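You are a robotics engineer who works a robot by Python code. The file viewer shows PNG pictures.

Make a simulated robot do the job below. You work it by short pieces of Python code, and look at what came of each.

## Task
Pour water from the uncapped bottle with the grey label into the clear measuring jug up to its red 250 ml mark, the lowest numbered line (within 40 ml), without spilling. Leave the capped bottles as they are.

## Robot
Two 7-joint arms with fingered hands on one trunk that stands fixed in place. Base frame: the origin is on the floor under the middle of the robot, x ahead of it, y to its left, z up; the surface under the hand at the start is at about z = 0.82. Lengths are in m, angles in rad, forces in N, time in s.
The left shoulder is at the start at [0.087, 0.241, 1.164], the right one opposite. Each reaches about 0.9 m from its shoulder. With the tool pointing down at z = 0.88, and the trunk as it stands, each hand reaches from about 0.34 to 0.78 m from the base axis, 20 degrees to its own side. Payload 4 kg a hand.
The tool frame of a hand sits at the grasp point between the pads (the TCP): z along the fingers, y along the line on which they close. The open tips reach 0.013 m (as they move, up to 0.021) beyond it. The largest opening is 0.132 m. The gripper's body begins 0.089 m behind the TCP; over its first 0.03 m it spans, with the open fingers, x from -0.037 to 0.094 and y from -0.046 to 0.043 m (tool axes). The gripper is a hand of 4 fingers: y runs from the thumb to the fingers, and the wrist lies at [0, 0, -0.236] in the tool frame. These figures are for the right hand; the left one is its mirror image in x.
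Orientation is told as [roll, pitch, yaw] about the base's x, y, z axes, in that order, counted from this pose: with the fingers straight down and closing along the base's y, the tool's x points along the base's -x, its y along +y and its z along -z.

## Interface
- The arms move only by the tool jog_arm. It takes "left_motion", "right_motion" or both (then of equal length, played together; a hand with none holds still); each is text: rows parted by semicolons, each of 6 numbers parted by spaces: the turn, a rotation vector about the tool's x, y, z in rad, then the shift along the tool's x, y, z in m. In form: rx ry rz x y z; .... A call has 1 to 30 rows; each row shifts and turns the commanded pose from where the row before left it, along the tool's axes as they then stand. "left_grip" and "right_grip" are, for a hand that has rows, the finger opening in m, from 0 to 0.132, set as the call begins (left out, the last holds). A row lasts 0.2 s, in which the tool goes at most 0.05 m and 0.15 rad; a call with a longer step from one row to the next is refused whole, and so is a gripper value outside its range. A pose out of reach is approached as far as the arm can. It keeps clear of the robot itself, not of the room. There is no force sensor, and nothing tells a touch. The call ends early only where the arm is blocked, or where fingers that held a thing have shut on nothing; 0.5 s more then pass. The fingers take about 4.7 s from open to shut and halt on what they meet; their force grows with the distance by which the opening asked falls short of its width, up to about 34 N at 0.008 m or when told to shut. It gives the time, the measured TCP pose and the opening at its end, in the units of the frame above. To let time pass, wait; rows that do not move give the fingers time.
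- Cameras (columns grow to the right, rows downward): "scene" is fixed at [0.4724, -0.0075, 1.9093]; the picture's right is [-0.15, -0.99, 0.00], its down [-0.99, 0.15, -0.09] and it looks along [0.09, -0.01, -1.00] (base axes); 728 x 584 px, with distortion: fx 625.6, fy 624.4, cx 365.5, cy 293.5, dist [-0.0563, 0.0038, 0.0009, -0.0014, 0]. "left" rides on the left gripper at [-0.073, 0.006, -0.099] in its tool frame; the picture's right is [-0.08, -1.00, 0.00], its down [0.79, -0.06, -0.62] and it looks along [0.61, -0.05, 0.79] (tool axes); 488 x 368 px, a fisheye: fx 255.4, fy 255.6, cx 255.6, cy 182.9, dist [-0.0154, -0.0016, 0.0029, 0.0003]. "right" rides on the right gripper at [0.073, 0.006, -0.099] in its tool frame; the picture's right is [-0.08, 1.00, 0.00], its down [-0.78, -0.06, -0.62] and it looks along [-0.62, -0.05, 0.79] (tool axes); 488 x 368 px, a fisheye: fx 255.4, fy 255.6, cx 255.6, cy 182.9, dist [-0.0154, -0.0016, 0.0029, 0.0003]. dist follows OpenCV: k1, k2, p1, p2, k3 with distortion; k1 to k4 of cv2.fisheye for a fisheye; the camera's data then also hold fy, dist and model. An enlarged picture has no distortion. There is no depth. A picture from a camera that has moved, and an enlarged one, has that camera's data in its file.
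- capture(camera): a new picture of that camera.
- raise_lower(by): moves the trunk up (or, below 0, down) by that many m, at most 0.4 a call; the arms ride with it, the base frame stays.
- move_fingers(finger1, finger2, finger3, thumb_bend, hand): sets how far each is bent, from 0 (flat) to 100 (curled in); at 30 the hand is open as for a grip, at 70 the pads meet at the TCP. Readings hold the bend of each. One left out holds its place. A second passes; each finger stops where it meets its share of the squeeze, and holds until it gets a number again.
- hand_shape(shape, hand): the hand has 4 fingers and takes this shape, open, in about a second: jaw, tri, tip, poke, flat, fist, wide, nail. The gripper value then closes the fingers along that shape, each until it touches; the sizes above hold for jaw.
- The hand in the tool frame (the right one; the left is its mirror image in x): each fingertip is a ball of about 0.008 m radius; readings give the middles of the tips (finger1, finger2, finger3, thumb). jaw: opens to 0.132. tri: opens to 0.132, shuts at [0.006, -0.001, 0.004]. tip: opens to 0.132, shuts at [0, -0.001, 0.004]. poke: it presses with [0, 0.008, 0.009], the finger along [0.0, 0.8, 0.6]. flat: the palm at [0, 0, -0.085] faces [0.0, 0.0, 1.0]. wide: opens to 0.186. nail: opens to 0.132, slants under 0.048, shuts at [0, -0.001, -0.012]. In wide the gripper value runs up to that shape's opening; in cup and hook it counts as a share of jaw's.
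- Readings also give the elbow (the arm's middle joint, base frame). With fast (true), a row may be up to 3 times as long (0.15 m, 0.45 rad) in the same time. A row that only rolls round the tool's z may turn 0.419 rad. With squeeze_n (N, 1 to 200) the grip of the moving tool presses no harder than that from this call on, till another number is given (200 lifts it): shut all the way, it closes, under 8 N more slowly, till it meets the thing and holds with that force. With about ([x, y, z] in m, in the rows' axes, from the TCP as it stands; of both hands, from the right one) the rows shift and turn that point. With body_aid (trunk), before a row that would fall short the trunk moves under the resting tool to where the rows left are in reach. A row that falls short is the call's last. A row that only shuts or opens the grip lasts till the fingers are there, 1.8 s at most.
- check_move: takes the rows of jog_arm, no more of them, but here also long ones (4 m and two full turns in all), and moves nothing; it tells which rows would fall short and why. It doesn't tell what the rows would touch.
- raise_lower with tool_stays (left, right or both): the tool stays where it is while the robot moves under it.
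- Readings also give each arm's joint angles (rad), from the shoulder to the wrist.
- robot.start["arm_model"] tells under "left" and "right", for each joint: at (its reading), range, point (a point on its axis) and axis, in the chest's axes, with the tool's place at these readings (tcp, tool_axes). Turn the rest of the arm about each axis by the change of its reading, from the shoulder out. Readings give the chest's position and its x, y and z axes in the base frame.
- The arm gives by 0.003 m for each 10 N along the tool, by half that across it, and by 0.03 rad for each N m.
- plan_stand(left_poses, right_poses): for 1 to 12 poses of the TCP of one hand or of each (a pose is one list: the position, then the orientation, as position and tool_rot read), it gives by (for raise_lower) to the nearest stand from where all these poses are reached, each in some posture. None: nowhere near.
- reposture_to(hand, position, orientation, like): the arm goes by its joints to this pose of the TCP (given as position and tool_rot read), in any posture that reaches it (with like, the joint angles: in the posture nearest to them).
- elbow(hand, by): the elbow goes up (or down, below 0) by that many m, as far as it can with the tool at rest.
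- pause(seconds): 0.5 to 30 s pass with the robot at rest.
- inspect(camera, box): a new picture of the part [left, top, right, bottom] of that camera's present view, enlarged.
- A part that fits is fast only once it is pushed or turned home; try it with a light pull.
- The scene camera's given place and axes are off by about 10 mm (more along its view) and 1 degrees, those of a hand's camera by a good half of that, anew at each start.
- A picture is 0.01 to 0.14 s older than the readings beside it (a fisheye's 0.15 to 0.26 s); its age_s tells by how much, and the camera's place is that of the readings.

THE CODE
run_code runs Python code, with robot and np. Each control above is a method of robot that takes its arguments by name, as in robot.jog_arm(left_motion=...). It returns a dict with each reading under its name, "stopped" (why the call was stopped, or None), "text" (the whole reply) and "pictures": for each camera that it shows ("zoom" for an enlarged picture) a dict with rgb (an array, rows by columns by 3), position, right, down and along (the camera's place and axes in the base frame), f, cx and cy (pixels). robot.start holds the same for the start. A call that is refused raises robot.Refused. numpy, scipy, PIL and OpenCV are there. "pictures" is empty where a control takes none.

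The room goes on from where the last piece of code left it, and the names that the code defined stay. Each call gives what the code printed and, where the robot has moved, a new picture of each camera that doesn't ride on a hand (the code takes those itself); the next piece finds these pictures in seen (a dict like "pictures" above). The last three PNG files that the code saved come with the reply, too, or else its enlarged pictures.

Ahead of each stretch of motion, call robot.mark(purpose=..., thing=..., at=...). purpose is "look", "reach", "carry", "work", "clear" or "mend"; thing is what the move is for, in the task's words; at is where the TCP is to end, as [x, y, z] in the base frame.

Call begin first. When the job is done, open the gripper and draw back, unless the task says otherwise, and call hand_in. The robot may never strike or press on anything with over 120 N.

Request:
begin()

```text
The code runs in /workdir/runs/start0.
time_s: 0.0
left_position: [0.5804, 0.232, 1.2692]
left_tool_rot: [0.0, -0.002, -0.002]
left_opening: 0.1318
left_shape: jaw
left_bend: [30.0, 30.0, 30.0, 30.0]
left_fingertips: [[-0.0236, 0.0735, 0.0053], [0.0002, 0.0742, 0.0052], [0.0229, 0.0732, 0.0043], [0.0001, -0.0761, 0.0038]]
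left_joint angles: [2.82, -0.08, -0.115, 1.058, 0.122, -1.628, 1.51]
left_elbow: [0.2646, 0.2181, 1.4568]
right_position: [0.4213, -0.1854, 1.272]
right_tool_rot: [0.003, -0.001, -0.002]
right_opening: 0.1319
right_shape: jaw
right_bend: [30.0, 30.0, 30.0, 30.0]
right_fingertips: [[0.0224, 0.0735, 0.0051], [-0.0002, 0.0742, 0.0048], [-0.0232, 0.0743, 0.0047], [0.0002, -0.0755, 0.0035]]
right_joint angles: [2.96, 0.567, 0.934, 1.689, -0.599, -1.695, -0.733]
right_elbow: [0.1985, -0.4031, 1.4468]
trunk travel left (down, up): [-0.178, 0.174]
chest position: [0.0666, 0.0008, 1.167]
chest axes: [[0.9899, -0.0002, -0.1416], [0.0002, 1.0, 0.0], [0.1416, 0.0, 0.9899]]
at 0 s; pictures: scene
```

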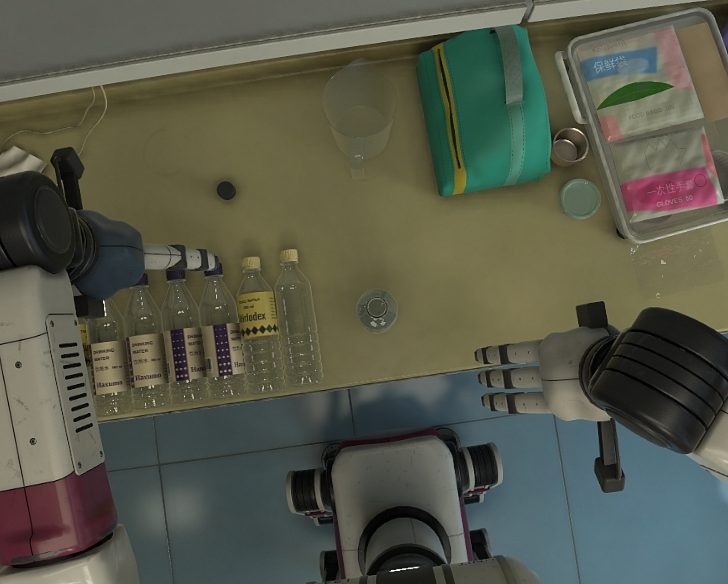

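```python
from PIL import Image
import json
print(robot.start.keys())
print(json.dumps(robot.start['arm_model'],default=lambda o:o.tolist()))
p=robot.start['pictures']['scene']
print({k:v for k,v in p.items() if k!='rgb'})
def sv(p,n,s=1):
    im=Image.fromarray(p['rgb']);
    if s!=1: im=im.resize((int(im.width*s),int(im.height*s)),Image.LANCZOS)
    im.save(n)
z1=robot.inspect(camera='scene',box=[317,261,437,361])['pictures']['zoom']; sv(z1,'z1.png')
z2=robot.inspect(camera='scene',box=[280,50,450,190])['pictures']['zoom']; sv(z2,'z2.png')
print({k:v for k,v in z1.items() if k!='rgb'},z1['rgb'].shape)
print({k:v for k,v in z2.items() if k!='rgb'},z2['rgb'].shape)
l0=robot.capture(camera='left')['pictures']['left'];r0=robot.capture(camera='right')['pictures']['right']
Image.fromarray(np.hstack([l0['rgb'],r0['rgb']])).resize((1952,736),Image.LANCZOS).save('lr.png')
print({k:v for k,v in l0.items() if k!='rgb'});print({k:v for k,v in r0.items() if k!='rgb'})
```

```text
dict_keys(['stopped', 'text', 'time_s', 'left_position', 'left_tool_rot', 'left_opening', 'left_shape', 'left_bend', 'left_fingertips', 'left_joint angles', 'left_elbow', 'right_position', 'right_tool_rot', 'right_opening', 'right_shape', 'right_bend', 'right_fingertips', 'right_joint angles', 'right_elbow', 'trunk travel left (down, up)', 'chest position', 'chest axes', 'pictures', 'arm_model'])
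{"left": {"at": [2.82063, -0.08029, -0.11432, 1.05854, 0.12305, -1.62804, 1.51006], "range": [[-1.15192, 2.96706], [-0.40143, 2.56563], [-2.56563, 2.56563], [0.03491, 2.51327], [-2.86234, 2.86234], [-2.00713, 2.00713], [-3.00197, 3.00197]], "point": [[0.02, 0.1702, 0.0], [0.02, 0.2412, 0.0], [0.0524, 0.2329, 0.0974], [0.1567, 0.2171, 0.3154], [0.2501, 0.2193, 0.3651], [0.4609, 0.2322, 0.4077], [0.4687, 0.2322, 0.3533]], "axis": [[0.0, -1.0, 0.0], [-0.9489, 0.0, 0.3155], [-0.3145, 0.0802, -0.9459], [-0.0831, 0.9903, 0.1116], [-0.9784, -0.0598, -0.198], [0.0593, -0.9982, 0.0087], [-0.142, 0.0002, 0.9899]], "slides": [false, false, false, false, false, false, false], "tcp": [0.4944, 0.2322, 0.1738], "tool_axes": [[-0.9899, 0.0008, -0.142], [0.0008, 1.0, -0.0001], [0.142, -0.0002, -0.9899]]}, "right": {"at": [2.96008, 0.56758, 0.93393, 1.68896, -0.59882, -1.69541, -0.73339], "range": [[-1.15192, 2.96706], [-0.40143, 2.56563], [-2.56563, 2.56563], [0.03491, 2.51327], [-2.86234, 2.86234], [-2.00713, 2.00713], [-3.00197, 3.00197]], "point": [[0.02, -0.1702, 0.0], [0.02, -0.2412, 0.0], [0.0357, -0.2966, 0.0854], [0.0924, -0.4051, 0.2943], [0.1643, -0.3442, 0.3425], [0.3023, -0.1856, 0.3894], [0.3101, -0.1856, 0.335]], "axis": [[0.0, -1.0, 0.0], [0.9836, 0.0, -0.1806], [0.1523, -0.5376, 0.8293], [-0.733, 0.5015, 0.4597], [0.6404, 0.7365, 0.2177], [0.7347, -0.6701, 0.1056], [0.1423, 0.0, -0.9898]], "slides": [false, false, false, false, false, false, false], "tcp": [0.3359, -0.1856, 0.1555], "tool_axes": [[-0.9898, 0.001, -0.1423], [0.001, 1.0, 0.0002], [0.1423, 0.0, -0.9898]]}}
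{'position': array([ 0.4724, -0.0075,  1.9093]), 'right': array([-0.1463, -0.9892,  0.    ]), 'down': array([-0.9854,  0.1457, -0.0883]), 'along': array([ 0.0874, -0.0129, -0.9961]), 'f': 625.6, 'cx': 365.5, 'cy': 293.5, 'fy': 624.4, 'dist': array([-0.0563,  0.0038,  0.0009, -0.0014,  0.    ]), 'model': 'radial', 'age_s': 0.047}
{'position': array([ 0.4724, -0.0075,  1.9093]), 'right': array([-0.1463, -0.9892,  0.    ]), 'down': array([-0.9854,  0.1457, -0.0883]), 'along': array([ 0.0874, -0.0129, -0.9961]), 'f': 3623.4, 'cx': 297.0, 'cy': 188.8, 'age_s': 0.047} (581, 728, 3)
{'position': array([ 0.4724, -0.0075,  1.9093]), 'right': array([-0.1463, -0.9892,  0.    ]), 'down': array([-0.9854,  0.1457, -0.0883]), 'along': array([ 0.0874, -0.0129, -0.9961]), 'f': 2546.4, 'cx': 365.3, 'cy': 1004.1, 'age_s': 0.047} (581, 728, 3)
{'position': array([0.6545, 0.2376, 1.3678]), 'right': array([ 7.510e-02, -9.972e-01,  1.000e-04]), 'down': array([-0.7855, -0.0591,  0.6162]), 'along': array([-0.6143, -0.0463, -0.7877]), 'f': 255.4, 'cx': 255.6, 'cy': 182.9, 'fy': 255.6, 'dist': array([-0.0154, -0.0016,  0.0029,  0.0003]), 'model': 'fisheye', 'age_s': 0.183}
{'position': array([ 0.3473, -0.1794,  1.3718]), 'right': array([ 0.079 ,  0.9969, -0.0017]), 'down': array([ 0.7852, -0.0611,  0.6161]), 'along': array([ 0.6141, -0.05  , -0.7876]), 'f': 255.4, 'cx': 255.6, 'cy': 182.9, 'fy': 255.6, 'dist': array([-0.0154, -0.0016,  0.0029,  0.0003]), 'model': 'fisheye', 'age_s': 0.219}
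at 0 s; pictures: z1.png, z2.png, lr.png
```

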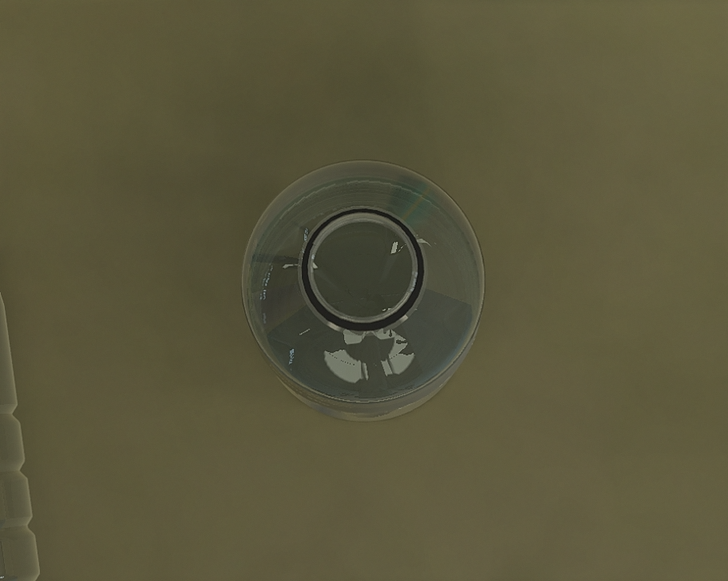

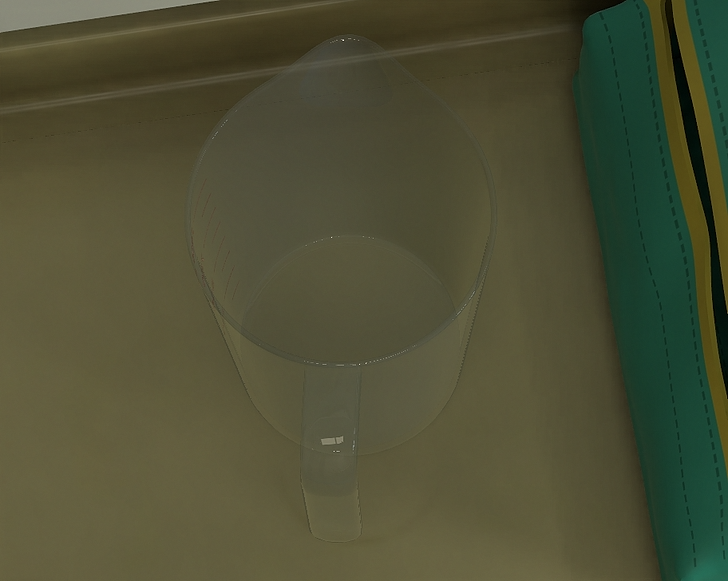

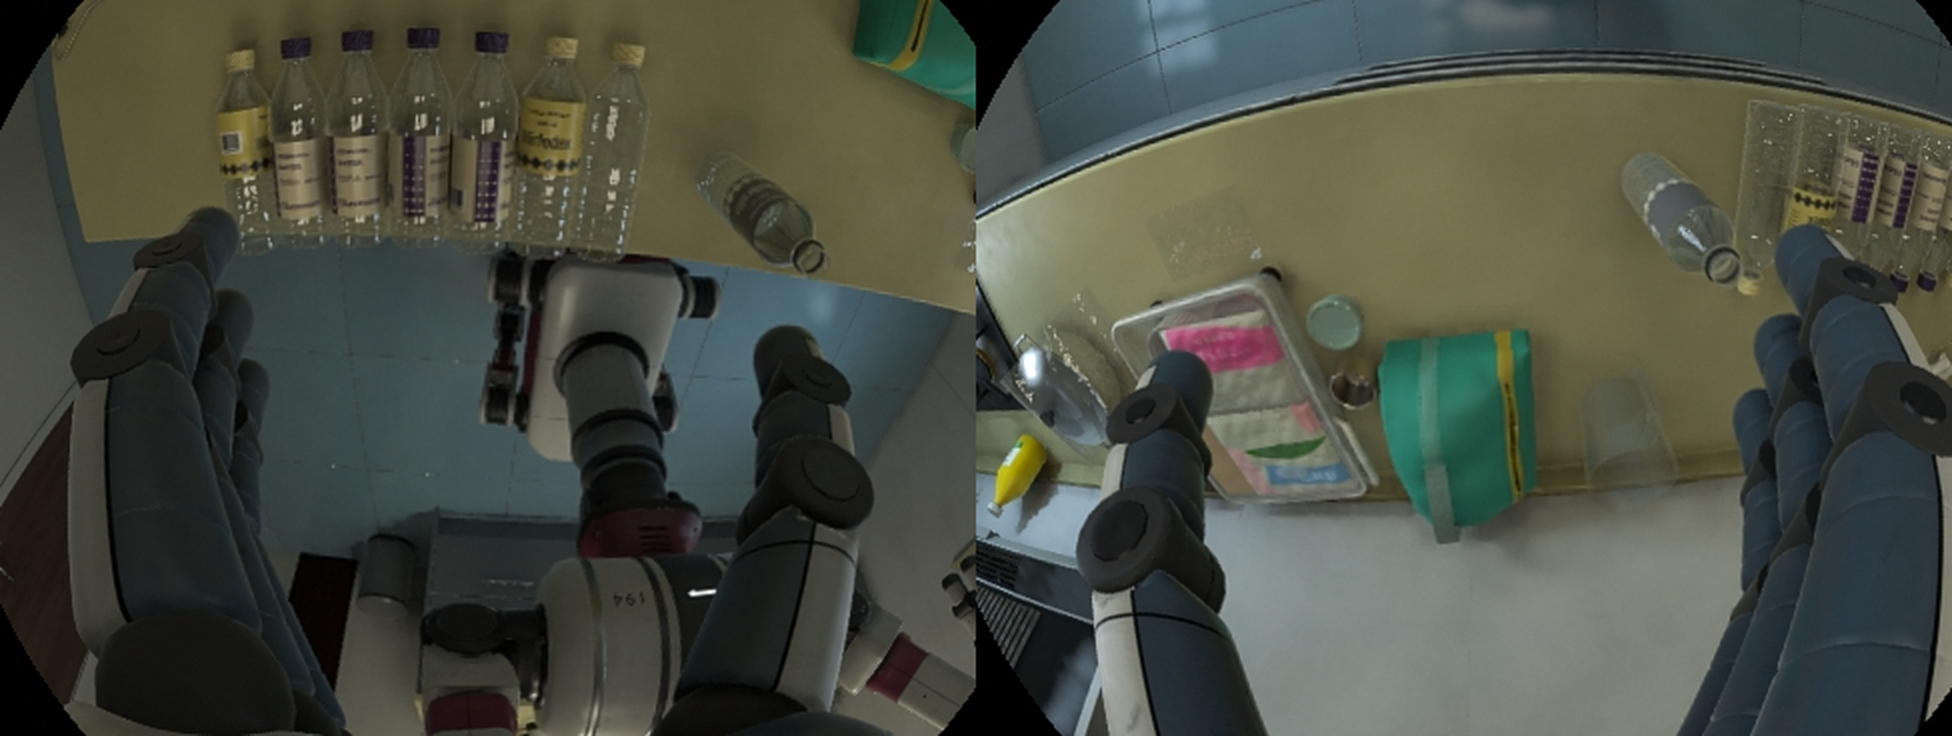

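```python
def info(p): print({k:v for k,v in p.items() if k!='rgb'},p['rgb'].shape)
zl=robot.inspect(camera='left',box=[335,65,435,145])['pictures']['zoom']; sv(zl,'z1.png',2);info(zl)
zr=robot.inspect(camera='right',box=[305,68,405,148])['pictures']['zoom']; sv(zr,'z2.png',2);info(zr)
zj=robot.inspect(camera='right',box=[270,170,385,260])['pictures']['zoom']; sv(zj,'z3.png',2);info(zj)
```

```text
{'position': array([0.6545, 0.2376, 1.3678]), 'right': array([ 7.510e-02, -9.972e-01,  1.000e-04]), 'down': array([-0.7855, -0.0591,  0.6162]), 'along': array([-0.6143, -0.0463, -0.7877]), 'f': 779.2, 'cx': -252.8, 'cy': 547.2, 'age_s': 0.183} (488, 488, 3)
{'position': array([ 0.3473, -0.1794,  1.3718]), 'right': array([ 0.079 ,  0.9969, -0.0017]), 'down': array([ 0.7852, -0.0611,  0.6161]), 'along': array([ 0.6141, -0.05  , -0.7876]), 'f': 916.4, 'cx': -181.2, 'cy': 564.6, 'age_s': 0.219} (488, 488, 3)
{'position': array([ 0.3473, -0.1794,  1.3718]), 'right': array([ 0.079 ,  0.9969, -0.0017]), 'down': array([ 0.7852, -0.0611,  0.6161]), 'along': array([ 0.6141, -0.05  , -0.7876]), 'f': 934.5, 'cx': -53.2, 'cy': 108.7, 'age_s': 0.219} (488, 488, 3)
at 0 s; pictures: z1.png, z2.png, z3.png
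```

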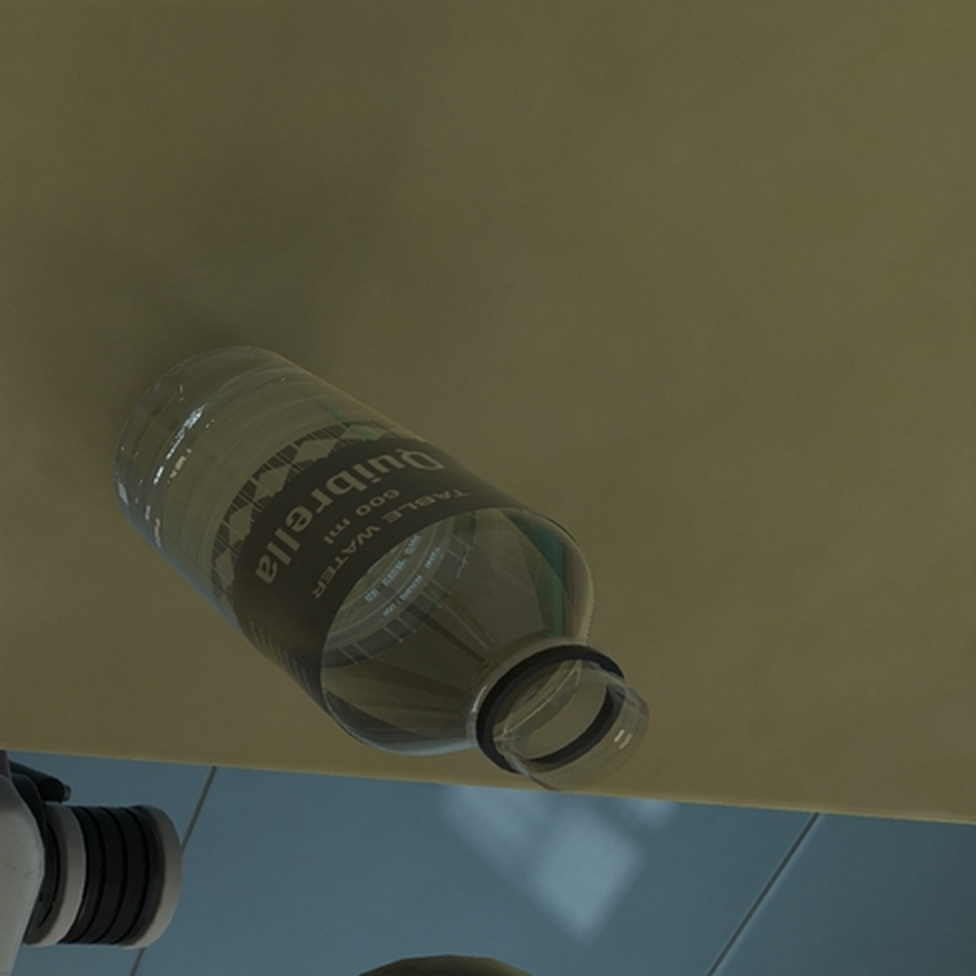

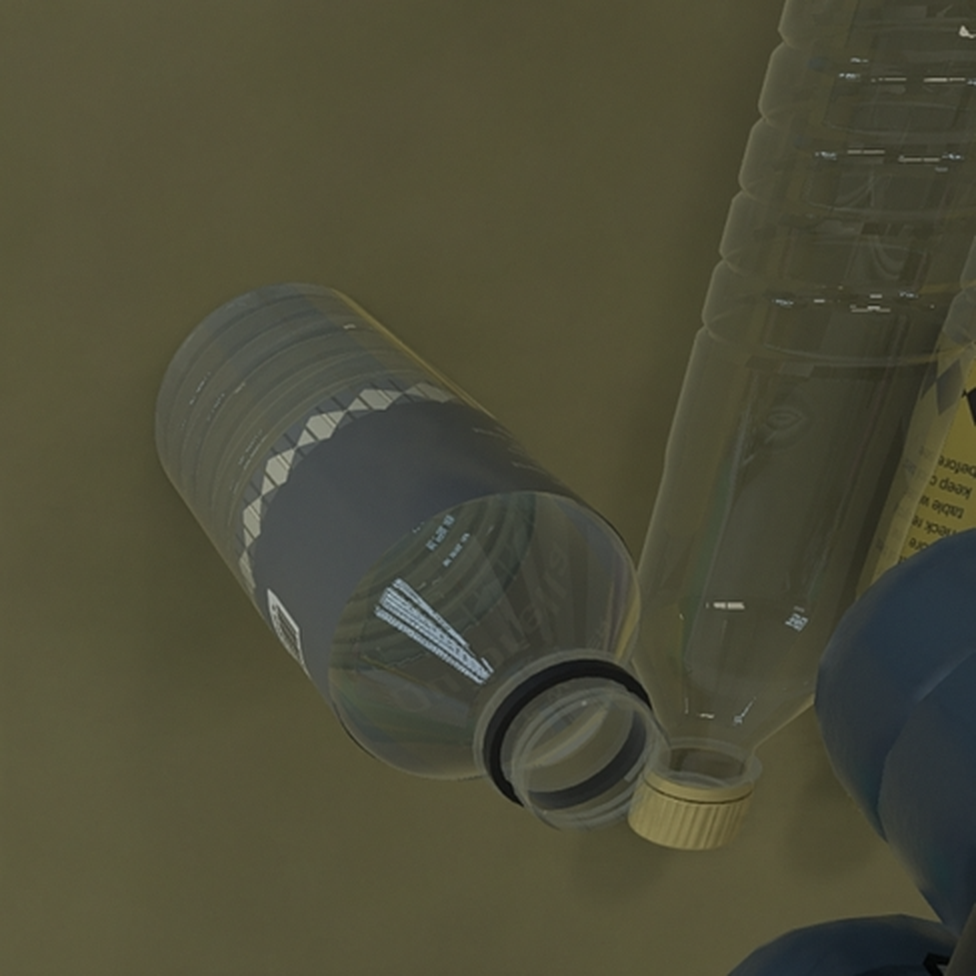

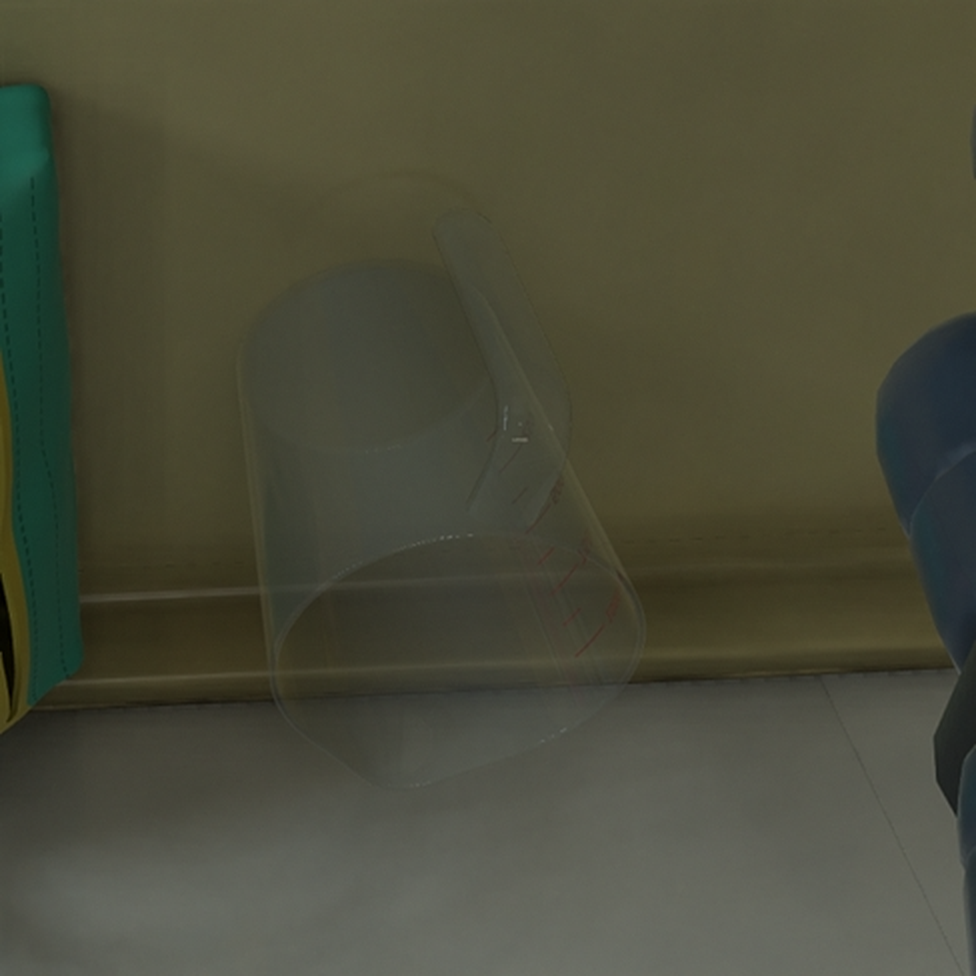

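```python
import cv2
from scipy.spatial.transform import Rotation as Rot, Slerp
from scipy.optimize import least_squares
def ray(p,u,v):
    if p.get('model')=='fisheye':
        K=np.array([[p['f'],0,p['cx']],[0,p['fy'],p['cy']],[0,0,1.]])
        x,y=cv2.fisheye.undistortPoints(np.array([[[u,v]]],float),K,np.array(p['dist']))[0,0]
    elif p.get('model')=='radial':
        K=np.array([[p['f'],0,p['cx']],[0,p['fy'],p['cy']],[0,0,1.]])
        x,y=cv2.undistortPoints(np.array([[[u,v]]],float),K,np.array(p['dist']))[0,0]
    else: x=(u-p['cx'])/p['f'];y=(v-p['cy'])/p['f']
    d=x*np.array(p['right'])+y*np.array(p['down'])+np.array(p['along'])
    return np.array(p['position']),d/np.linalg.norm(d)
def onz(p,u,v,z):
    o,d=ray(p,u,v);return o+d*(z-o[2])/d[2]
def tri(rs):
    A=np.zeros((3,3));b=np.zeros(3)
    for o,d in rs:
        M=np.eye(3)-np.outer(d,d);A+=M;b+=M@o
    X=np.linalg.solve(A,b)
    return X,[round(float(np.linalg.norm(np.cross(X-o,d))),4) for o,d in rs]
def proj(p,X):
    X=np.atleast_2d(X)-np.array(p['position'])
    c=np.stack([X@np.array(p['right']),X@np.array(p['down']),X@np.array(p['along'])],1)
    if p.get('model')=='fisheye':
        r=np.hypot(c[:,0],c[:,1]);th=np.arctan2(r,c[:,2]);k=p['dist']
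        td=th*(1+k[0]*th**2+k[1]*th**4+k[2]*th**6+k[3]*th**8)
        return np.stack([p['cx']+p['f']*td*c[:,0]/r,p['cy']+p['fy']*td*c[:,1]/r],1)
    if p.get('model')=='radial':
        K=np.array([[p['f'],0,p['cx']],[0,p['fy'],p['cy']],[0,0,1.]])
        return cv2.projectPoints(c,np.zeros(3),np.zeros(3),K,np.array(p['dist']))[0][:,0]
    return np.stack([p['cx']+p['f']*c[:,0]/c[:,2],p['cy']+p['f']*c[:,1]/c[:,2]],1)
np.set_printoptions(precision=4,suppress=True,linewidth=160)
a=ray(z1,363,269.5);b=ray(zl,550/2,710/2);c=ray(zr,568/2,735/2)
print('ring',tri([a,b,c]),tri([b,c]))
b=ray(zl,578/2,730/2);c=ray(zr,594/2,758/2);a=ray(z1,363,267)
print('mouth',tri([a,b,c]),tri([b,c]))
b=ray(zl,455/2,628/2);c=ray(zr,484/2,634/2)
print('label top',tri([b,c]))
print('jug base',tri([ray(z2,350,344),ray(zj,370/2,355/2)]))
print('jug spout',tri([ray(z2,346,35),ray(zj,405/2,789/2)]))
print('handle end',tri([ray(z2,334,541),ray(zj,457/2,212/2)]))
S0=robot.start['pictures']['scene']
print('yellow cap',tri([ray(S0,289,256),ray(l0,629/2,56/2),ray(zr,692/2,820/2)]),tri([ray(l0,629/2,56/2),ray(zr,692/2,820/2)]))
for n,(u,v) in dict(edge1=(100,421),edge2=(470,369),cap=(226,190),bag1=(440,195),bag2=(548,176),bag3=(418,55),b1=(322,383),b2=(297,250),wall=(360,80)).items(): print(n,onz(S0,u,v,.82))
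```

```text
ring (array([ 0.5241, -0.0186,  1.0376]), [0.0134, 0.0062, 0.0088]) (array([ 0.524 , -0.0099,  1.0381]), [0.001, 0.001])
mouth (array([ 0.524 , -0.0185,  1.0487]), [0.0134, 0.0059, 0.0092]) (array([ 0.524 , -0.0097,  1.0491]), [0.0015, 0.0015])
label top (array([ 0.5239, -0.0103,  0.9911]), [0.0021, 0.0021])
jug base (array([ 0.8413, -0.0472,  0.849 ]), [0.0104, 0.0104])
jug spout (array([ 0.9103, -0.0572,  0.9908]), [0.0091, 0.0091])
handle end (array([ 0.7499, -0.0293,  0.8785]), [0.0083, 0.0083])
yellow cap (array([0.6434, 0.1141, 0.867 ]), [0.0172, 0.0112, 0.0072]) (array([0.6432, 0.1238, 0.8671]), [0.0025, 0.0025])
edge1 [0.4154 0.4664 0.82  ]
edge2 [ 0.4112 -0.1817  0.82  ]
cap [0.7879 0.197  0.82  ]
bag1 [ 0.7229 -0.1785  0.82  ]
bag2 [ 0.7298 -0.3764  0.82  ]
bag3 [ 0.9878 -0.1809  0.82  ]
b1 [0.4251 0.0754 0.82  ]
b2 [0.6618 0.0864 0.82  ]
wall [ 0.9554 -0.069   0.82  ]
at 0 s; pictures: none, as the robot has not moved
```

```python
zb=robot.inspect(camera='scene',box=[395,15,625,225])['pictures']['zoom']; sv(zb,'z1.png',1.5);info(zb)
zbr=robot.inspect(camera='right',box=[155,135,295,280])['pictures']['zoom']; sv(zbr,'z2.png',2);info(zbr)
zbl=robot.inspect(camera='left',box=[410,0,488,90])['pictures']['zoom']; sv(zbl,'z3.png',2);info(zbl)
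```

```text
{'position': array([ 0.4724, -0.0075,  1.9093]), 'right': array([-0.1463, -0.9892,  0.    ]), 'down': array([-0.9854,  0.1457, -0.0883]), 'along': array([ 0.0874, -0.0129, -0.9961]), 'f': 1673.6, 'cx': -31.6, 'cy': 764.9, 'age_s': 0.047} (581, 728, 3)
{'position': array([ 0.3473, -0.1794,  1.3718]), 'right': array([ 0.079 ,  0.9969, -0.0017]), 'down': array([ 0.7852, -0.0611,  0.6161]), 'along': array([ 0.6141, -0.05  , -0.7876]), 'f': 779.2, 'cx': 351.8, 'cy': 156.5, 'age_s': 0.219} (488, 488, 3)
{'position': array([0.6545, 0.2376, 1.3678]), 'right': array([ 0.0751, -0.9972,  0.0001]), 'down': array([-0.7855, -0.0591,  0.6162]), 'along': array([-0.6143, -0.0463, -0.7877]), 'f': 286.9, 'cx': -127.5, 'cy': 615.1, 'age_s': 0.183} (488, 488, 3)
at 0 s; pictures: z1.png, z2.png, z3.png
```

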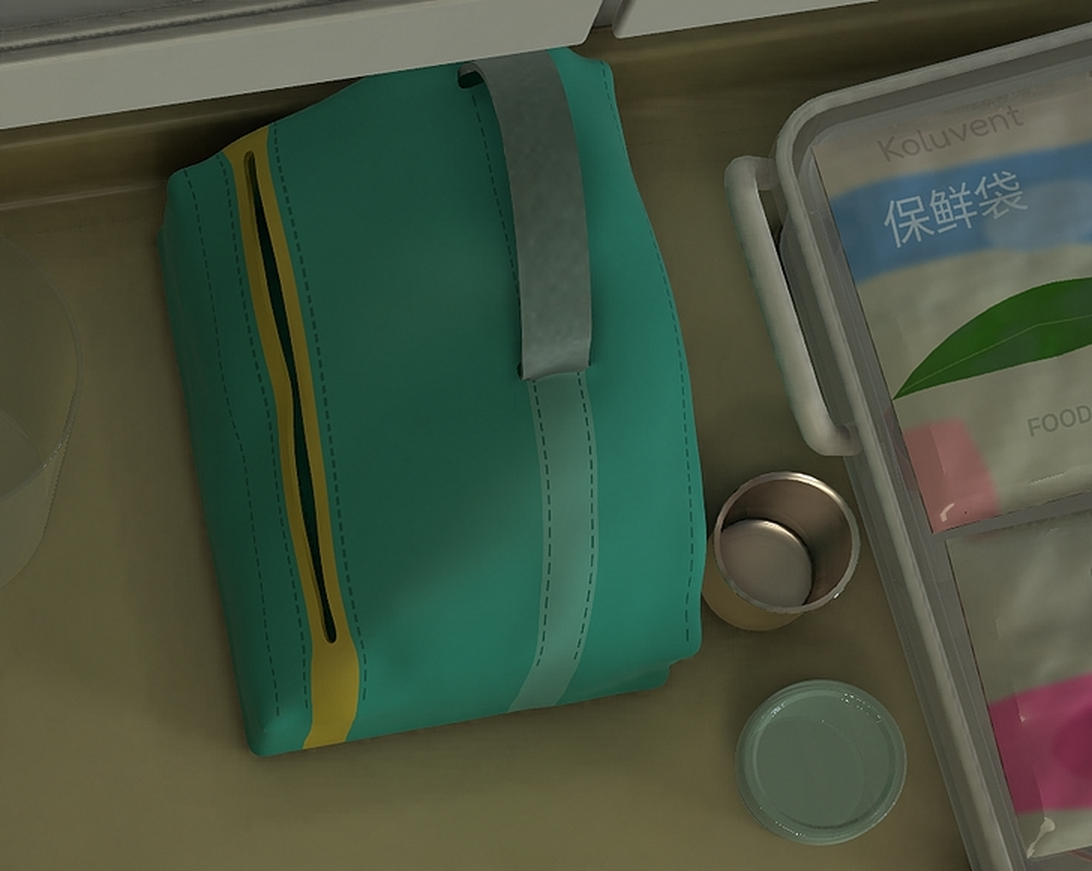

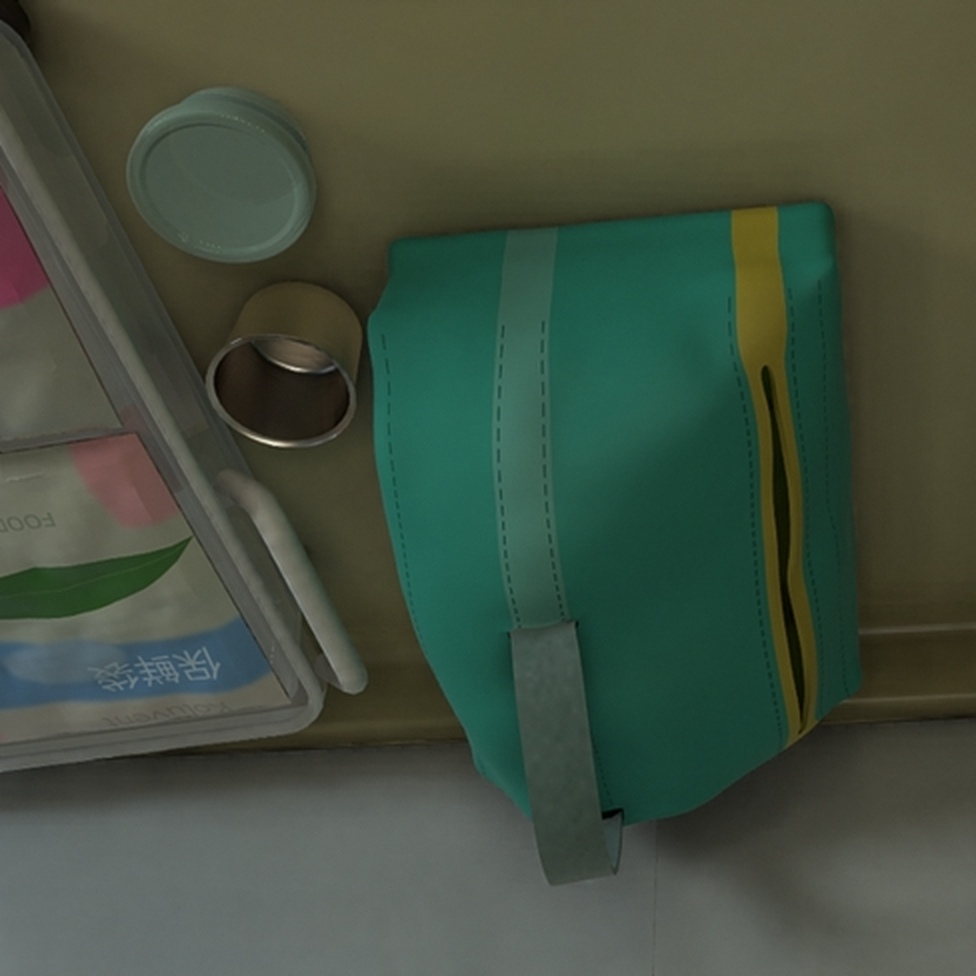

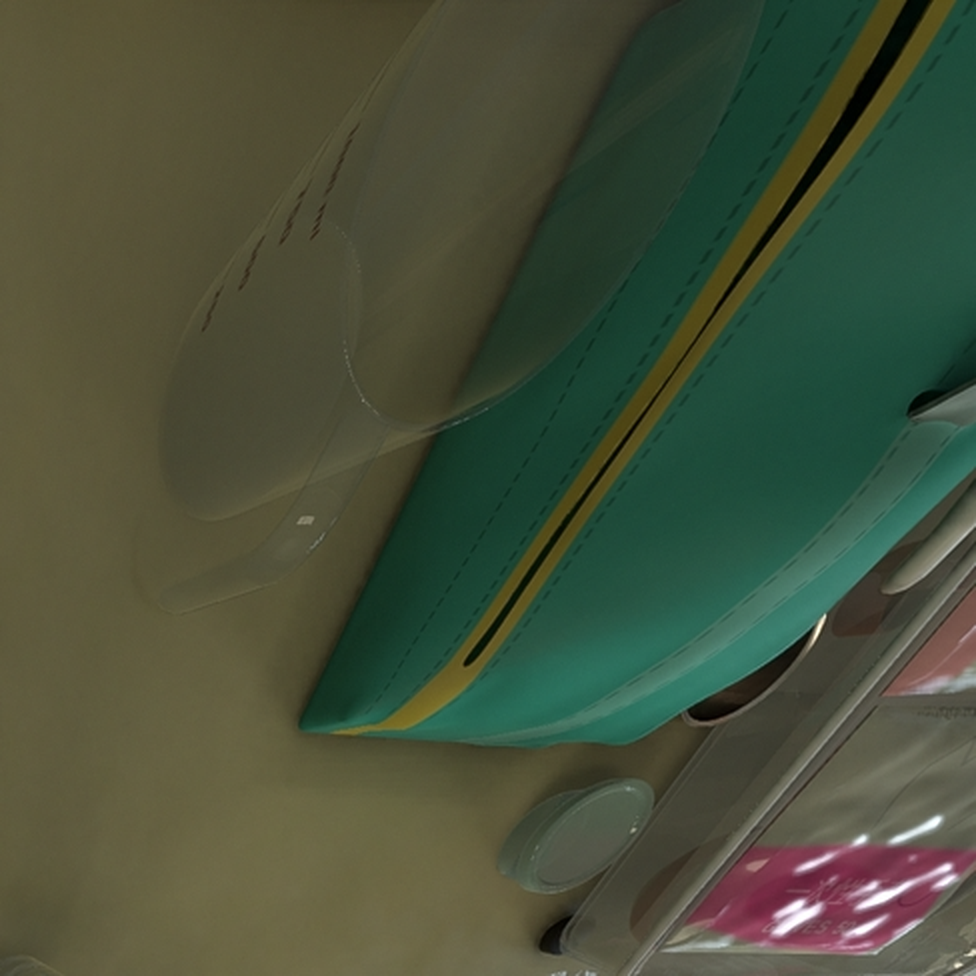

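```python
obs={
'ring':[('s',z1,363,269.5),('l',zl,275,355),('r',zr,284,367.5)],
'zip0':[('s',zb,331/1.5,642/1.5),('r',zbr,767/2,366/2),('l',zbl,467/2,665/2)],
'zip1':[('s',zb,249/1.5,152/1.5),('r',zbr,801/2,735/2)],
'lid':[('s',zb,822/1.5,759/1.5),('r',zbr,221/2,182/2),('l',zbl,587/2,836/2)],
'cup':[('s',zb,787/1.5,542/1.5),('r',zbr,281/2,391/2)],
'strapL':[('s',zb,524/1.5,379/1.5),('r',zbr,573/2,621/2),('l',zbl,912/2,418/2)],
'strapR':[('s',zb,587/1.5,370/1.5),('r',zbr,511/2,631/2)],
'yb':[('s',zb,326/1.5,745/1.5),('r',zbr,755/2,209/2)],
'leaf':[('s',zb,895/1.5,399/1.5),('r',zbr,191/2,538/2)],
'hend':[('s',z2,334,541),('r',zj,457/2,212/2),('l',zbl,166/2,607/2)],
'spout':[('s',z2,346,35),('r',zj,405/2,789/2)],
'jbase':[('s',z2,350,344),('r',zj,370/2,355/2)],
'ycap':[('s',S0,289,256),('l',l0,629/2,56/2),('r',zr,692/2,812/2)],
'ycap2':[('s',S0,251,264),('l',l0,561/2,48/2)],
}
def corr(p,e):
    Rm=np.stack([p['right'],p['down'],p['along']],1)
    R2=Rm@Rot.from_rotvec(e[:3]).as_matrix()
    q=dict(p);q['position']=np.array(p['position'])+Rm@e[3:];q['right'],q['down'],q['along']=R2.T
    return q
def bundle(obs):
    names=list(obs)
    X0=[tri([ray(p,u,v) for c,p,u,v in obs[n]])[0] for n in names]
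    def f(x):
        E=dict(s=x[:6],l=x[6:12],r=x[12:18]);r=[]
        r+=list(E['s']/np.array([.012,.012,.012,.007,.007,.015]))
        for c in 'lr': r+=list(E[c]/np.array([.007]*3+[.004,.004,.006]))
        for i,n in enumerate(names):
            X=x[18+3*i:21+3*i]
            for c,p,u,v in obs[n]:
                o,d=ray(corr(p,E[c]),u,v);r+=list(np.cross(X-o,d)/.0012)
        return np.array(r)
    s=least_squares(f,np.r_[np.zeros(18),np.ravel(X0)],loss='soft_l1',f_scale=2)
    x=s.x;E=dict(s=x[:6],l=x[6:12],r=x[12:18])
    for i,n in enumerate(names): print(n,*tri([ray(corr(p,E[c]),u,v) for c,p,u,v in obs[n]]))
    print(E);return E
E=bundle(obs)
def circ(c,r,n=90):
    t=np.linspace(0,2*np.pi,n);return np.array(c)+np.stack([r*np.cos(t),r*np.sin(t),0*t],1)
def fitc(pts,x0):
    def f(x): 
        return [np.linalg.norm(onz(corr(p,E[c]),u,v,x[2])[:2]-x[:2])-x[3] for c,p,u,v in pts]
    s=least_squares(f,x0);return s.x,np.abs(s.fun).max()
rim=[('s',z2,u,v) for u,v in [(186,220),(200,280),(240,335),(300,362),(350,366),(400,352),(460,310),(488,260),(497,210),(485,160),(205,148)]]+[('r',zj,u/2,v/2) for u,v in [(272,665),(290,620),(350,568),(420,541),(470,535),(560,544),(620,580),(645,635),(620,690),(290,718)]]+[('l',zbl,u/2,v/2) for u,v in [(345,345),(360,395),(400,426),(480,410),(600,315),(690,180)]]
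print('rim',fitc(rim,[.84,-.03,.98,.058]))
base=[('s',z2,u,v) for u,v in [(350,236),(300,247),(260,285),(243,325),(420,262),(452,305),(300,443),(350,455),(400,443),(445,402),(255,400)]]+[('r',zj,u/2,v/2) for u,v in [(240,365),(265,310),(320,272),(385,259),(440,268),(400,446),(350,451),(290,437)]]+[('l',zbl,u/2,v/2) for u,v in [(160,440),(175,495),(210,519),(335,225),(358,270)]]
print('base',fitc(base,[.84,-.03,.84,.046]))
lt=[('l',zl,u/2,v/2) for u,v in [(322,665),(335,610),(380,555),(440,520),(500,507),(550,518),(335,720)]]+[('r',zr,u/2,v/2) for u,v in [(329,675),(345,610),(400,540),(460,505),(520,491),(580,503),(620,540),(345,730)]]
print('labeltop',fitc(lt,[.524,-.01,.99,.031]))
```

```text
ring [ 0.5227 -0.0141  1.0393] [0.0003, 0.0008, 0.0004]
zip0 [ 0.7397 -0.1865  0.9008] [0.0001, 0.0001, 0.0001]
zip1 [ 0.9423 -0.1824  0.9218] [0.0001, 0.0001]
lid [ 0.6688 -0.3943  0.8553] [0.0004, 0.0005, 0.0003]
cup [ 0.7601 -0.3891  0.874 ] [0.0001, 0.0001]
strapL [ 0.8182 -0.2686  0.955 ] [0.0001, 0.0008, 0.0008]
strapR [ 0.8158 -0.2922  0.9614] [0.0004, 0.0004]
yb [ 0.712  -0.1885  0.8334] [0.0005, 0.0005]
leaf [ 0.8006 -0.4275  0.9162] [0.0002, 0.0002]
hend [ 0.7576 -0.0178  0.8576] [0.0014, 0.001, 0.0005]
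spout [ 0.9201 -0.0479  0.9744] [0.0011, 0.0011]
jbase [ 0.8503 -0.0362  0.8279] [0.001, 0.001]
ycap [0.642  0.1194 0.8639] [0.0005, 0.0013, 0.001]
ycap2 [0.6393 0.1858 0.8588] [0.0004, 0.0004]
{'s': array([-0.0071, -0.0137,  0.0031, -0.0049,  0.0007, -0.0107]), 'l': array([ 0.0021,  0.0032,  0.0048,  0.0009,  0.0024, -0.0012]), 'r': array([ 0.0029,  0.0008, -0.0005, -0.0005, -0.0004,  0.0077])}
rim (array([ 0.8509, -0.0364,  0.9733,  0.0593]), np.float64(0.0013506275468410794))
base (array([ 0.8493, -0.037 ,  0.8308,  0.049 ]), np.float64(0.0018474964336680222))
labeltop (array([ 0.5227, -0.0144,  0.9938,  0.0314]), np.float64(0.0009562899704410668))
at 0 s; pictures: none, as the robot has not moved
```

```python
R0=np.diag([-1.,1,-1]);D=np.deg2rad
def Rof(rpy): return Rot.from_euler('xyz',rpy).as_matrix()@R0
def rpy(R): return Rot.from_matrix(R@R0.T).as_euler('xyz')
def pose(r,h): return np.array(r[h+'_position']),Rof(r[h+'_tool_rot'])
AM=robot.start['arm_model'];last=robot.start
def fk(h,q,r=None):
    r=r or last
    m=AM[h];C=np.array(r['chest axes']).T;c=np.array(r['chest position'])
    R=np.eye(3);t=np.zeros(3);pts=[]
    for i in range(7):
        p=np.array(m['point'][i]);a=np.array(m['axis'][i]);pts.append(c+C@(R@p+t))
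        Ri=Rot.from_rotvec(a/np.linalg.norm(a)*(q[i]-m['at'][i])).as_matrix()
        t=R@(p-Ri@p)+t;R=R@Ri
    return c+C@(R@np.array(m['tcp'])+t),C@R@np.array(m['tool_axes']).T,np.array(pts)
print(fk('right',AM['right']['at'])); print(fk('left',AM['left']['at'])[:2])
def ik(h,p,R,q0,w=.003):
    lo,hi=np.array(AM[h]['range']).T
    def f(q):
        P,Q,_=fk(h,q);return np.r_[P-p,.3*Rot.from_matrix(Q@R.T).as_rotvec(),w*(q-q0)]
    s=least_squares(f,np.clip(q0,lo+1e-3,hi-1e-3),bounds=(lo,hi));return s.x,np.linalg.norm(s.fun[:6])
def Rside(psi,pitch=0):
    z=np.array([np.cos(psi)*np.cos(pitch),np.sin(psi)*np.cos(pitch),-np.sin(pitch)]);y=np.array([np.sin(psi),-np.cos(psi),0]);return np.stack([np.cross(y,z),y,z],1)
def rows(start,ps):
    p,R=start;o=[]
    for P,Q in ps:
        o.append(np.r_[Rot.from_matrix(R.T@Q).as_rotvec(),R.T@(P-p)]);p,R=P,Q
    return np.array(o)
def txt(o): return '; '.join(' '.join('%.5f'%v for v in r) for r in o)
def ease(n,a=.25):
    t=(np.arange(n)+.5)/n;v=np.minimum(1,np.minimum(t,1-t)/a);return np.cumsum(v)/v.sum()
def path(a,b,n,via=None):
    sl=Slerp([0,1],Rot.from_matrix([a[1],b[1]]));cp=[a[0]]+[np.array(v) for v in (via or [])]+[b[0]]
    o=[]
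    for s in np.clip(ease(n),0,1):
        c=list(cp)
        while len(c)>1:c=[(1-s)*c[i]+s*c[i+1] for i in range(len(c)-1)]
        o.append((c[0],sl(s).as_matrix()))
    return o
B=np.array([.523,-.014,.826]);J=np.array([.850,-.036,.973])
Rg=Rside(D(45));pre=(np.array([B[0],B[1],.945])-.11*Rg[:,2],Rg)
cmd={h:pose(last,h) for h in('left','right')}
pr=path(cmd['right'],pre,22)
o=rows(cmd['right'],pr);print(np.linalg.norm(o[:,:3],axis=1).max(),np.linalg.norm(o[:,3:],axis=1).max())
r=robot.check_move(right_motion=txt(o));print(r)
def sim(h,ps,q,every=2):
    q=np.array(q,float)
    for i,(P,Q) in enumerate(ps):
        q,e=ik(h,P,Q,q);pts=fk(h,q)[2]
        if i%every==0 or i==len(ps)-1:print(i,q.round(2),'err %.4f'%e,'elb',pts[3].round(2),'wr',pts[5].round(2))
    return q
qpre=sim('right',pr,AM['right']['at'])
# marks on the jug
def onjug(p,u,v,near=True):
    o,d=ray(p,u,v);t=np.linspace(0.05,1.3,12500);X=o+t[:,None]*d
    g=np.hypot(X[:,0]-J[0],X[:,1]-J[1])-(.049+(X[:,2]-.83)*.0103/.143);i=np.where(g<0)[0]
    if not len(i):return None
    x=X[i[0] if near else i[-1]];return x,np.degrees(np.arctan2(x[1]-J[1],x[0]-J[0]))
for u,v in[(577,655),(605,625),(556,592),(578,564),(528,530),(551,503),(499,470),(520,445)]:print(onjug(corr(zj,E['r']),u/2,v/2,False))
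```

```text
(array([ 0.4211, -0.1849,  1.2734]), array([[-1.    ,  0.0012,  0.0007],
       [ 0.0012,  1.    , -0.    ],
       [-0.0007,  0.0001, -1.    ]]), array([[ 0.0864, -0.1694,  1.1642],
       [ 0.0863, -0.2404,  1.1642],
       [ 0.114 , -0.2958,  1.2465],
       [ 0.1997, -0.4043,  1.4452],
       [ 0.2777, -0.3434,  1.4828],
       [ 0.4209, -0.1849,  1.5097],
       [ 0.421 , -0.1849,  1.4547]]))
(array([0.5807, 0.2329, 1.269 ]), array([[-1.    ,  0.001 ,  0.0004],
       [ 0.001 ,  1.    , -0.0002],
       [-0.0004, -0.0002, -1.    ]]))
0.15656597271884393 0.020608512925695096
{'stopped': None, 'text': 'every row is in reach\nright fingertips at the last pose, as now bent (base frame): [[0.501, -0.141, 0.969], [0.501, -0.141, 0.946], [0.501, -0.142, 0.923], [0.395, -0.037, 0.946]]', 'every row is in reach': '', 'right fingertips at the last pose, as now bent (base frame)': [[0.501, -0.141, 0.969], [0.501, -0.141, 0.946], [0.501, -0.142, 0.923], [0.395, -0.037, 0.946]], 'pictures': {}}
0 [ 2.96  0.58  0.93  1.7  -0.6  -1.68 -0.72] err 0.0000 elb [ 0.2  -0.41  1.44] wr [ 0.42 -0.19  1.51]
2 [ 2.94  0.61  0.91  1.73 -0.56 -1.62 -0.66] err 0.0000 elb [ 0.2  -0.42  1.44] wr [ 0.43 -0.2   1.49]
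4 [ 2.92  0.69  0.86  1.8  -0.5  -1.49 -0.54] err 0.0000 elb [ 0.21 -0.44  1.42] wr [ 0.44 -0.23  1.46]
6 [ 2.88  0.83  0.79  1.92 -0.44 -1.27 -0.39] err 0.0000 elb [ 0.2  -0.48  1.38] wr [ 0.44 -0.27  1.4 ]
8 [ 2.85  0.97  0.7   2.06 -0.42 -1.02 -0.28] err 0.0000 elb [ 0.2  -0.51  1.35] wr [ 0.44 -0.3   1.33]
10 [ 2.79  1.11  0.6   2.2  -0.42 -0.74 -0.2 ] err 0.0000 elb [ 0.19 -0.54  1.3 ] wr [ 0.42 -0.33  1.25]
12 [ 2.67  1.25  0.53  2.33 -0.4  -0.44 -0.19] err 0.0000 elb [ 0.18 -0.56  1.25] wr [ 0.39 -0.33  1.17]
14 [ 2.19  1.37  0.78  2.42 -0.22 -0.15 -0.41] err 0.0001 elb [ 0.17 -0.57  1.19] wr [ 0.35 -0.33  1.09]
16 [ 0.55  1.32  2.23  2.46 -0.28  0.06 -0.47] err 0.0003 elb [ 0.15 -0.57  1.07] wr [ 0.32 -0.3   1.02]
18 [ 0.12  1.08  2.52  2.44 -0.44  0.16 -0.43] err 0.0000 elb [ 0.11 -0.54  0.99] wr [ 0.29 -0.28  0.97]
20 [ 0.01  0.96  2.57  2.42 -0.55  0.18 -0.38] err 0.0000 elb [ 0.08 -0.51  0.95] wr [ 0.28 -0.26  0.95]
21 [ 0.    0.95  2.57  2.42 -0.58  0.19 -0.36] err 0.0000 elb [ 0.08 -0.51  0.95] wr [ 0.28 -0.26  0.94]
(array([0.8805, 0.013 , 0.9511]), np.float64(58.06636570691202))
(array([0.8647, 0.0199, 0.9517]), np.float64(75.30432147814928))
(array([0.8777, 0.0125, 0.9256]), np.float64(60.30065121409461))
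(array([0.8636, 0.0182, 0.9254]), np.float64(75.93983110740157))
(array([0.8772, 0.0103, 0.8965]), np.float64(59.589072732740505))
(array([0.8625, 0.0164, 0.8974]), np.float64(76.59976844233576))
(array([0.8774, 0.0076, 0.8657]), np.float64(57.89333726546516))
(array([0.864 , 0.0137, 0.8662]), np.float64(74.2118382394095))
at 0 s; pictures: scene
```

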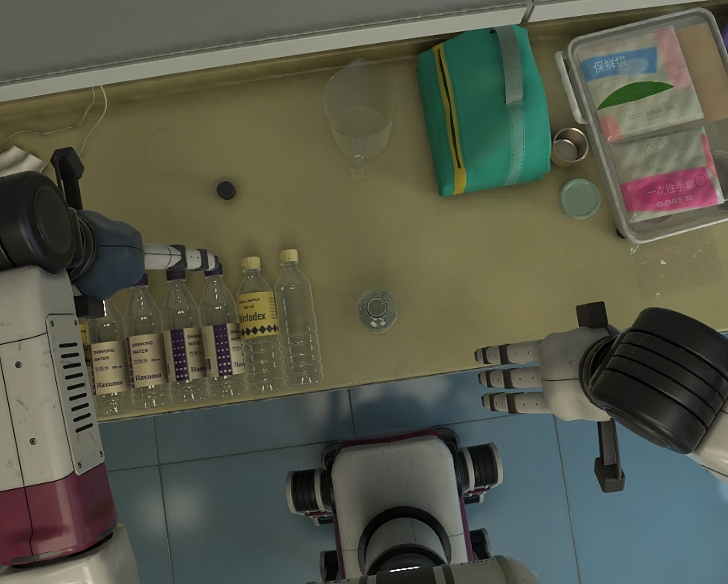

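```python
rng=np.random.default_rng(0)
def postures(h,p,R,n=60):
    lo,hi=np.array(AM[h]['range']).T;o=[]
    for k in range(n):
        q,e=ik(h,p,R,rng.uniform(lo,hi),w=1e-5)
        if e<1e-3:o.append(q)
    o=[q for q in o if q[5]<0]
    o.sort(key=lambda q:fk(h,q)[2][3][2]);lz=-1
    for q in o:
        el=fk(h,q)[2][3]
        if el[2]-lz>.03:print('  ',q.round(2),el.round(2));lz=el[2]
def pourpose(lip,az,th,mix,hm=.112,dep=.008,rl=.014):
    d=np.array([np.cos(az),np.sin(az),0]);T=Rot.from_rotvec(np.cross([0,0,1],d)*th).as_matrix()
    R=T@Rside(az-np.pi/2+mix)
    return np.array(lip)-T@d*rl-R@np.array([hm,0,-dep]),R
for psi in(15,30,45):
    R=Rside(D(psi))
    print('pre',psi);postures('right',np.array([B[0],B[1],.94])-.1*R[:,2],R)
    print('grasp',psi);postures('right',np.array([B[0],B[1],.94]),R)
for th,z in((55,1.03),(88,1.0)):
    P=pourpose([.837,-.054,z],D(55),D(th),D(30));print('pour',th,P[0]);postures('right',*P)
def Rleft(az,pitch,top):
    R=Rside(az,pitch)
    return R@np.diag([-1,-1,1]) if top else R
for top,pit,cam in((False,55,[.86,.2,.93]),(True,10,[.82,.23,.98])):
    R=Rleft(D(-85),D(pit),top);p=np.array(cam)-R@np.array([-.073,.006,-.099]);print('left',top,p,p-.236*R[:,2]);postures('left',p,R)
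```

```text
pre 15
   [ 0.16  0.54  2.    2.43  2.03 -1.07  2.73] [ 0.11 -0.39  0.86]
   [ 0.63  0.62  1.54  2.43  2.08 -1.44  2.94] [ 0.23 -0.42  0.9 ]
   [ 1.25  0.44  0.95  2.43  2.29 -1.93 -3.  ] [ 0.37 -0.36  1.  ]
grasp 15
   [-0.08 -0.01  2.57  2.22  2.51 -0.52  2.01] [ 0.04 -0.22  0.82]
   [ 0.57  0.5   1.9   2.22  2.27 -1.15  2.85] [ 0.23 -0.38  0.88]
   [ 0.78  0.54  1.68  2.22  2.31 -1.31  2.99] [ 0.27 -0.39  0.92]
   [ 1.21  0.5   1.25  2.22  2.44 -1.58 -3.  ] [ 0.36 -0.38  1.  ]
   [ 1.34  0.46  1.11  2.22  2.5  -1.67 -2.9 ] [ 0.38 -0.37  1.03]
   [ 1.55  0.33  0.9   2.22  2.64 -1.8  -2.68] [ 0.41 -0.33  1.09]
pre 30
   [-0.18  0.54  2.57  2.48  2.62 -0.43  2.3 ] [ 0.01 -0.4   0.87]
   [ 0.35  0.89  1.96  2.48  2.17 -0.83  3.  ] [ 0.15 -0.49  0.93]
   [ 1.01  0.9   1.25  2.48  2.13 -1.2  -3.  ] [ 0.26 -0.49  1.01]
   [ 1.25  0.83  1.    2.48  2.14 -1.35 -2.9 ] [ 0.3  -0.48  1.04]
   [ 1.43  0.73  0.8   2.48  2.17 -1.49 -2.8 ] [ 0.34 -0.45  1.07]
   [ 1.62  0.54  0.57  2.48  2.24 -1.71 -2.65] [ 0.39 -0.4   1.11]
   [ 1.8   0.19  0.33  2.48  2.43 -2.01 -2.35] [ 0.43 -0.29  1.17]
grasp 30
   [ 0.12  0.36  2.5   2.25  2.82 -0.51  2.12] [ 0.1  -0.34  0.84]
   [ 0.33  0.55  2.25  2.25  2.53 -0.64  2.6 ] [ 0.16 -0.4   0.87]
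   [ 0.65  0.69  1.89  2.25  2.39 -0.84  2.97] [ 0.23 -0.44  0.92]
   [ 1.09  0.72  1.41  2.25  2.35 -1.1  -3.  ] [ 0.31 -0.44  1.  ]
   [ 1.69  0.44  0.74  2.25  2.47 -1.51 -2.54] [ 0.4  -0.37  1.13]
   [ 1.87  0.21  0.52  2.25  2.6  -1.68 -2.29] [ 0.43 -0.3   1.19]
   [ 2.03 -0.17  0.28  2.25  2.86 -1.86 -1.87] [ 0.42 -0.17  1.24]
pre 45
   [ 0.11  0.97  2.44  2.39  2.36 -0.24  3.  ] [ 0.1  -0.51  0.95]
   [ 0.48  1.11  2.    2.39  2.02 -0.44 -2.84] [ 0.16 -0.54  1.  ]
   [ 0.98  1.15  1.45  2.39  1.94 -0.65 -2.67] [ 0.21 -0.54  1.05]
   [ 1.43  1.07  0.94  2.39  1.93 -0.87 -2.55] [ 0.26 -0.53  1.09]
   [ 1.86  0.7   0.37  2.39  1.98 -1.31 -2.35] [ 0.36 -0.45  1.18]
   [ 1.98  0.21  0.06  2.39  2.14 -1.79 -2.1 ] [ 0.42 -0.31  1.22]
grasp 45
   [ 0.24  0.54  2.51  2.2  -2.81 -0.33  1.76] [ 0.14 -0.4   0.87]
   [ 0.43  0.71  2.27  2.2   2.84 -0.32  2.52] [ 0.18 -0.45  0.9 ]
   [ 0.87  0.86  1.74  2.2   2.3  -0.54 -3.  ] [ 0.25 -0.48  0.98]
   [ 1.31  0.83  1.24  2.2   2.19 -0.78 -2.68] [ 0.31 -0.47  1.06]
   [ 1.64  0.69  0.84  2.2   2.18 -1.03 -2.47] [ 0.36 -0.44  1.12]
   [ 2.05 -0.06  0.16  2.2   2.47 -1.71 -1.84] [ 0.42 -0.21  1.25]
pour 55 [ 0.7868 -0.1378  0.974 ]
   [ 0.99  0.15  2.42  1.48  2.86 -1.36  1.63] [ 0.36 -0.27  0.95]
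   [ 1.92  0.27  0.98  1.48 -2.57 -1.2   2.65] [ 0.42 -0.31  1.22]
   [ 2.16  0.02  0.52  1.48 -2.33 -0.96  2.98] [ 0.41 -0.23  1.29]
pour 88 [ 0.7783 -0.1499  1.0061]
   [ 1.08 -0.06  2.56  1.3   2.67 -1.61  1.  ] [ 0.38 -0.2   0.98]
   [ 1.51  0.24  1.78  1.3  -2.86 -1.66  1.55] [ 0.42 -0.29  1.1 ]
   [ 1.96  0.16  1.04  1.3  -2.25 -1.39  1.96] [ 0.42 -0.27  1.23]
   [ 2.14  0.02  0.7   1.3  -1.98 -1.18  2.09] [ 0.41 -0.23  1.28]
   [ 2.29 -0.3   0.22  1.3  -1.55 -0.81  2.18] [ 0.38 -0.13  1.32]
left False [0.8761 0.0844 0.8908] [0.8643 0.2192 1.0841]
left True [0.8214 0.145  0.8909] [0.8012 0.3765 0.9319]
at 0 s; pictures: none, as the robot has not moved
```

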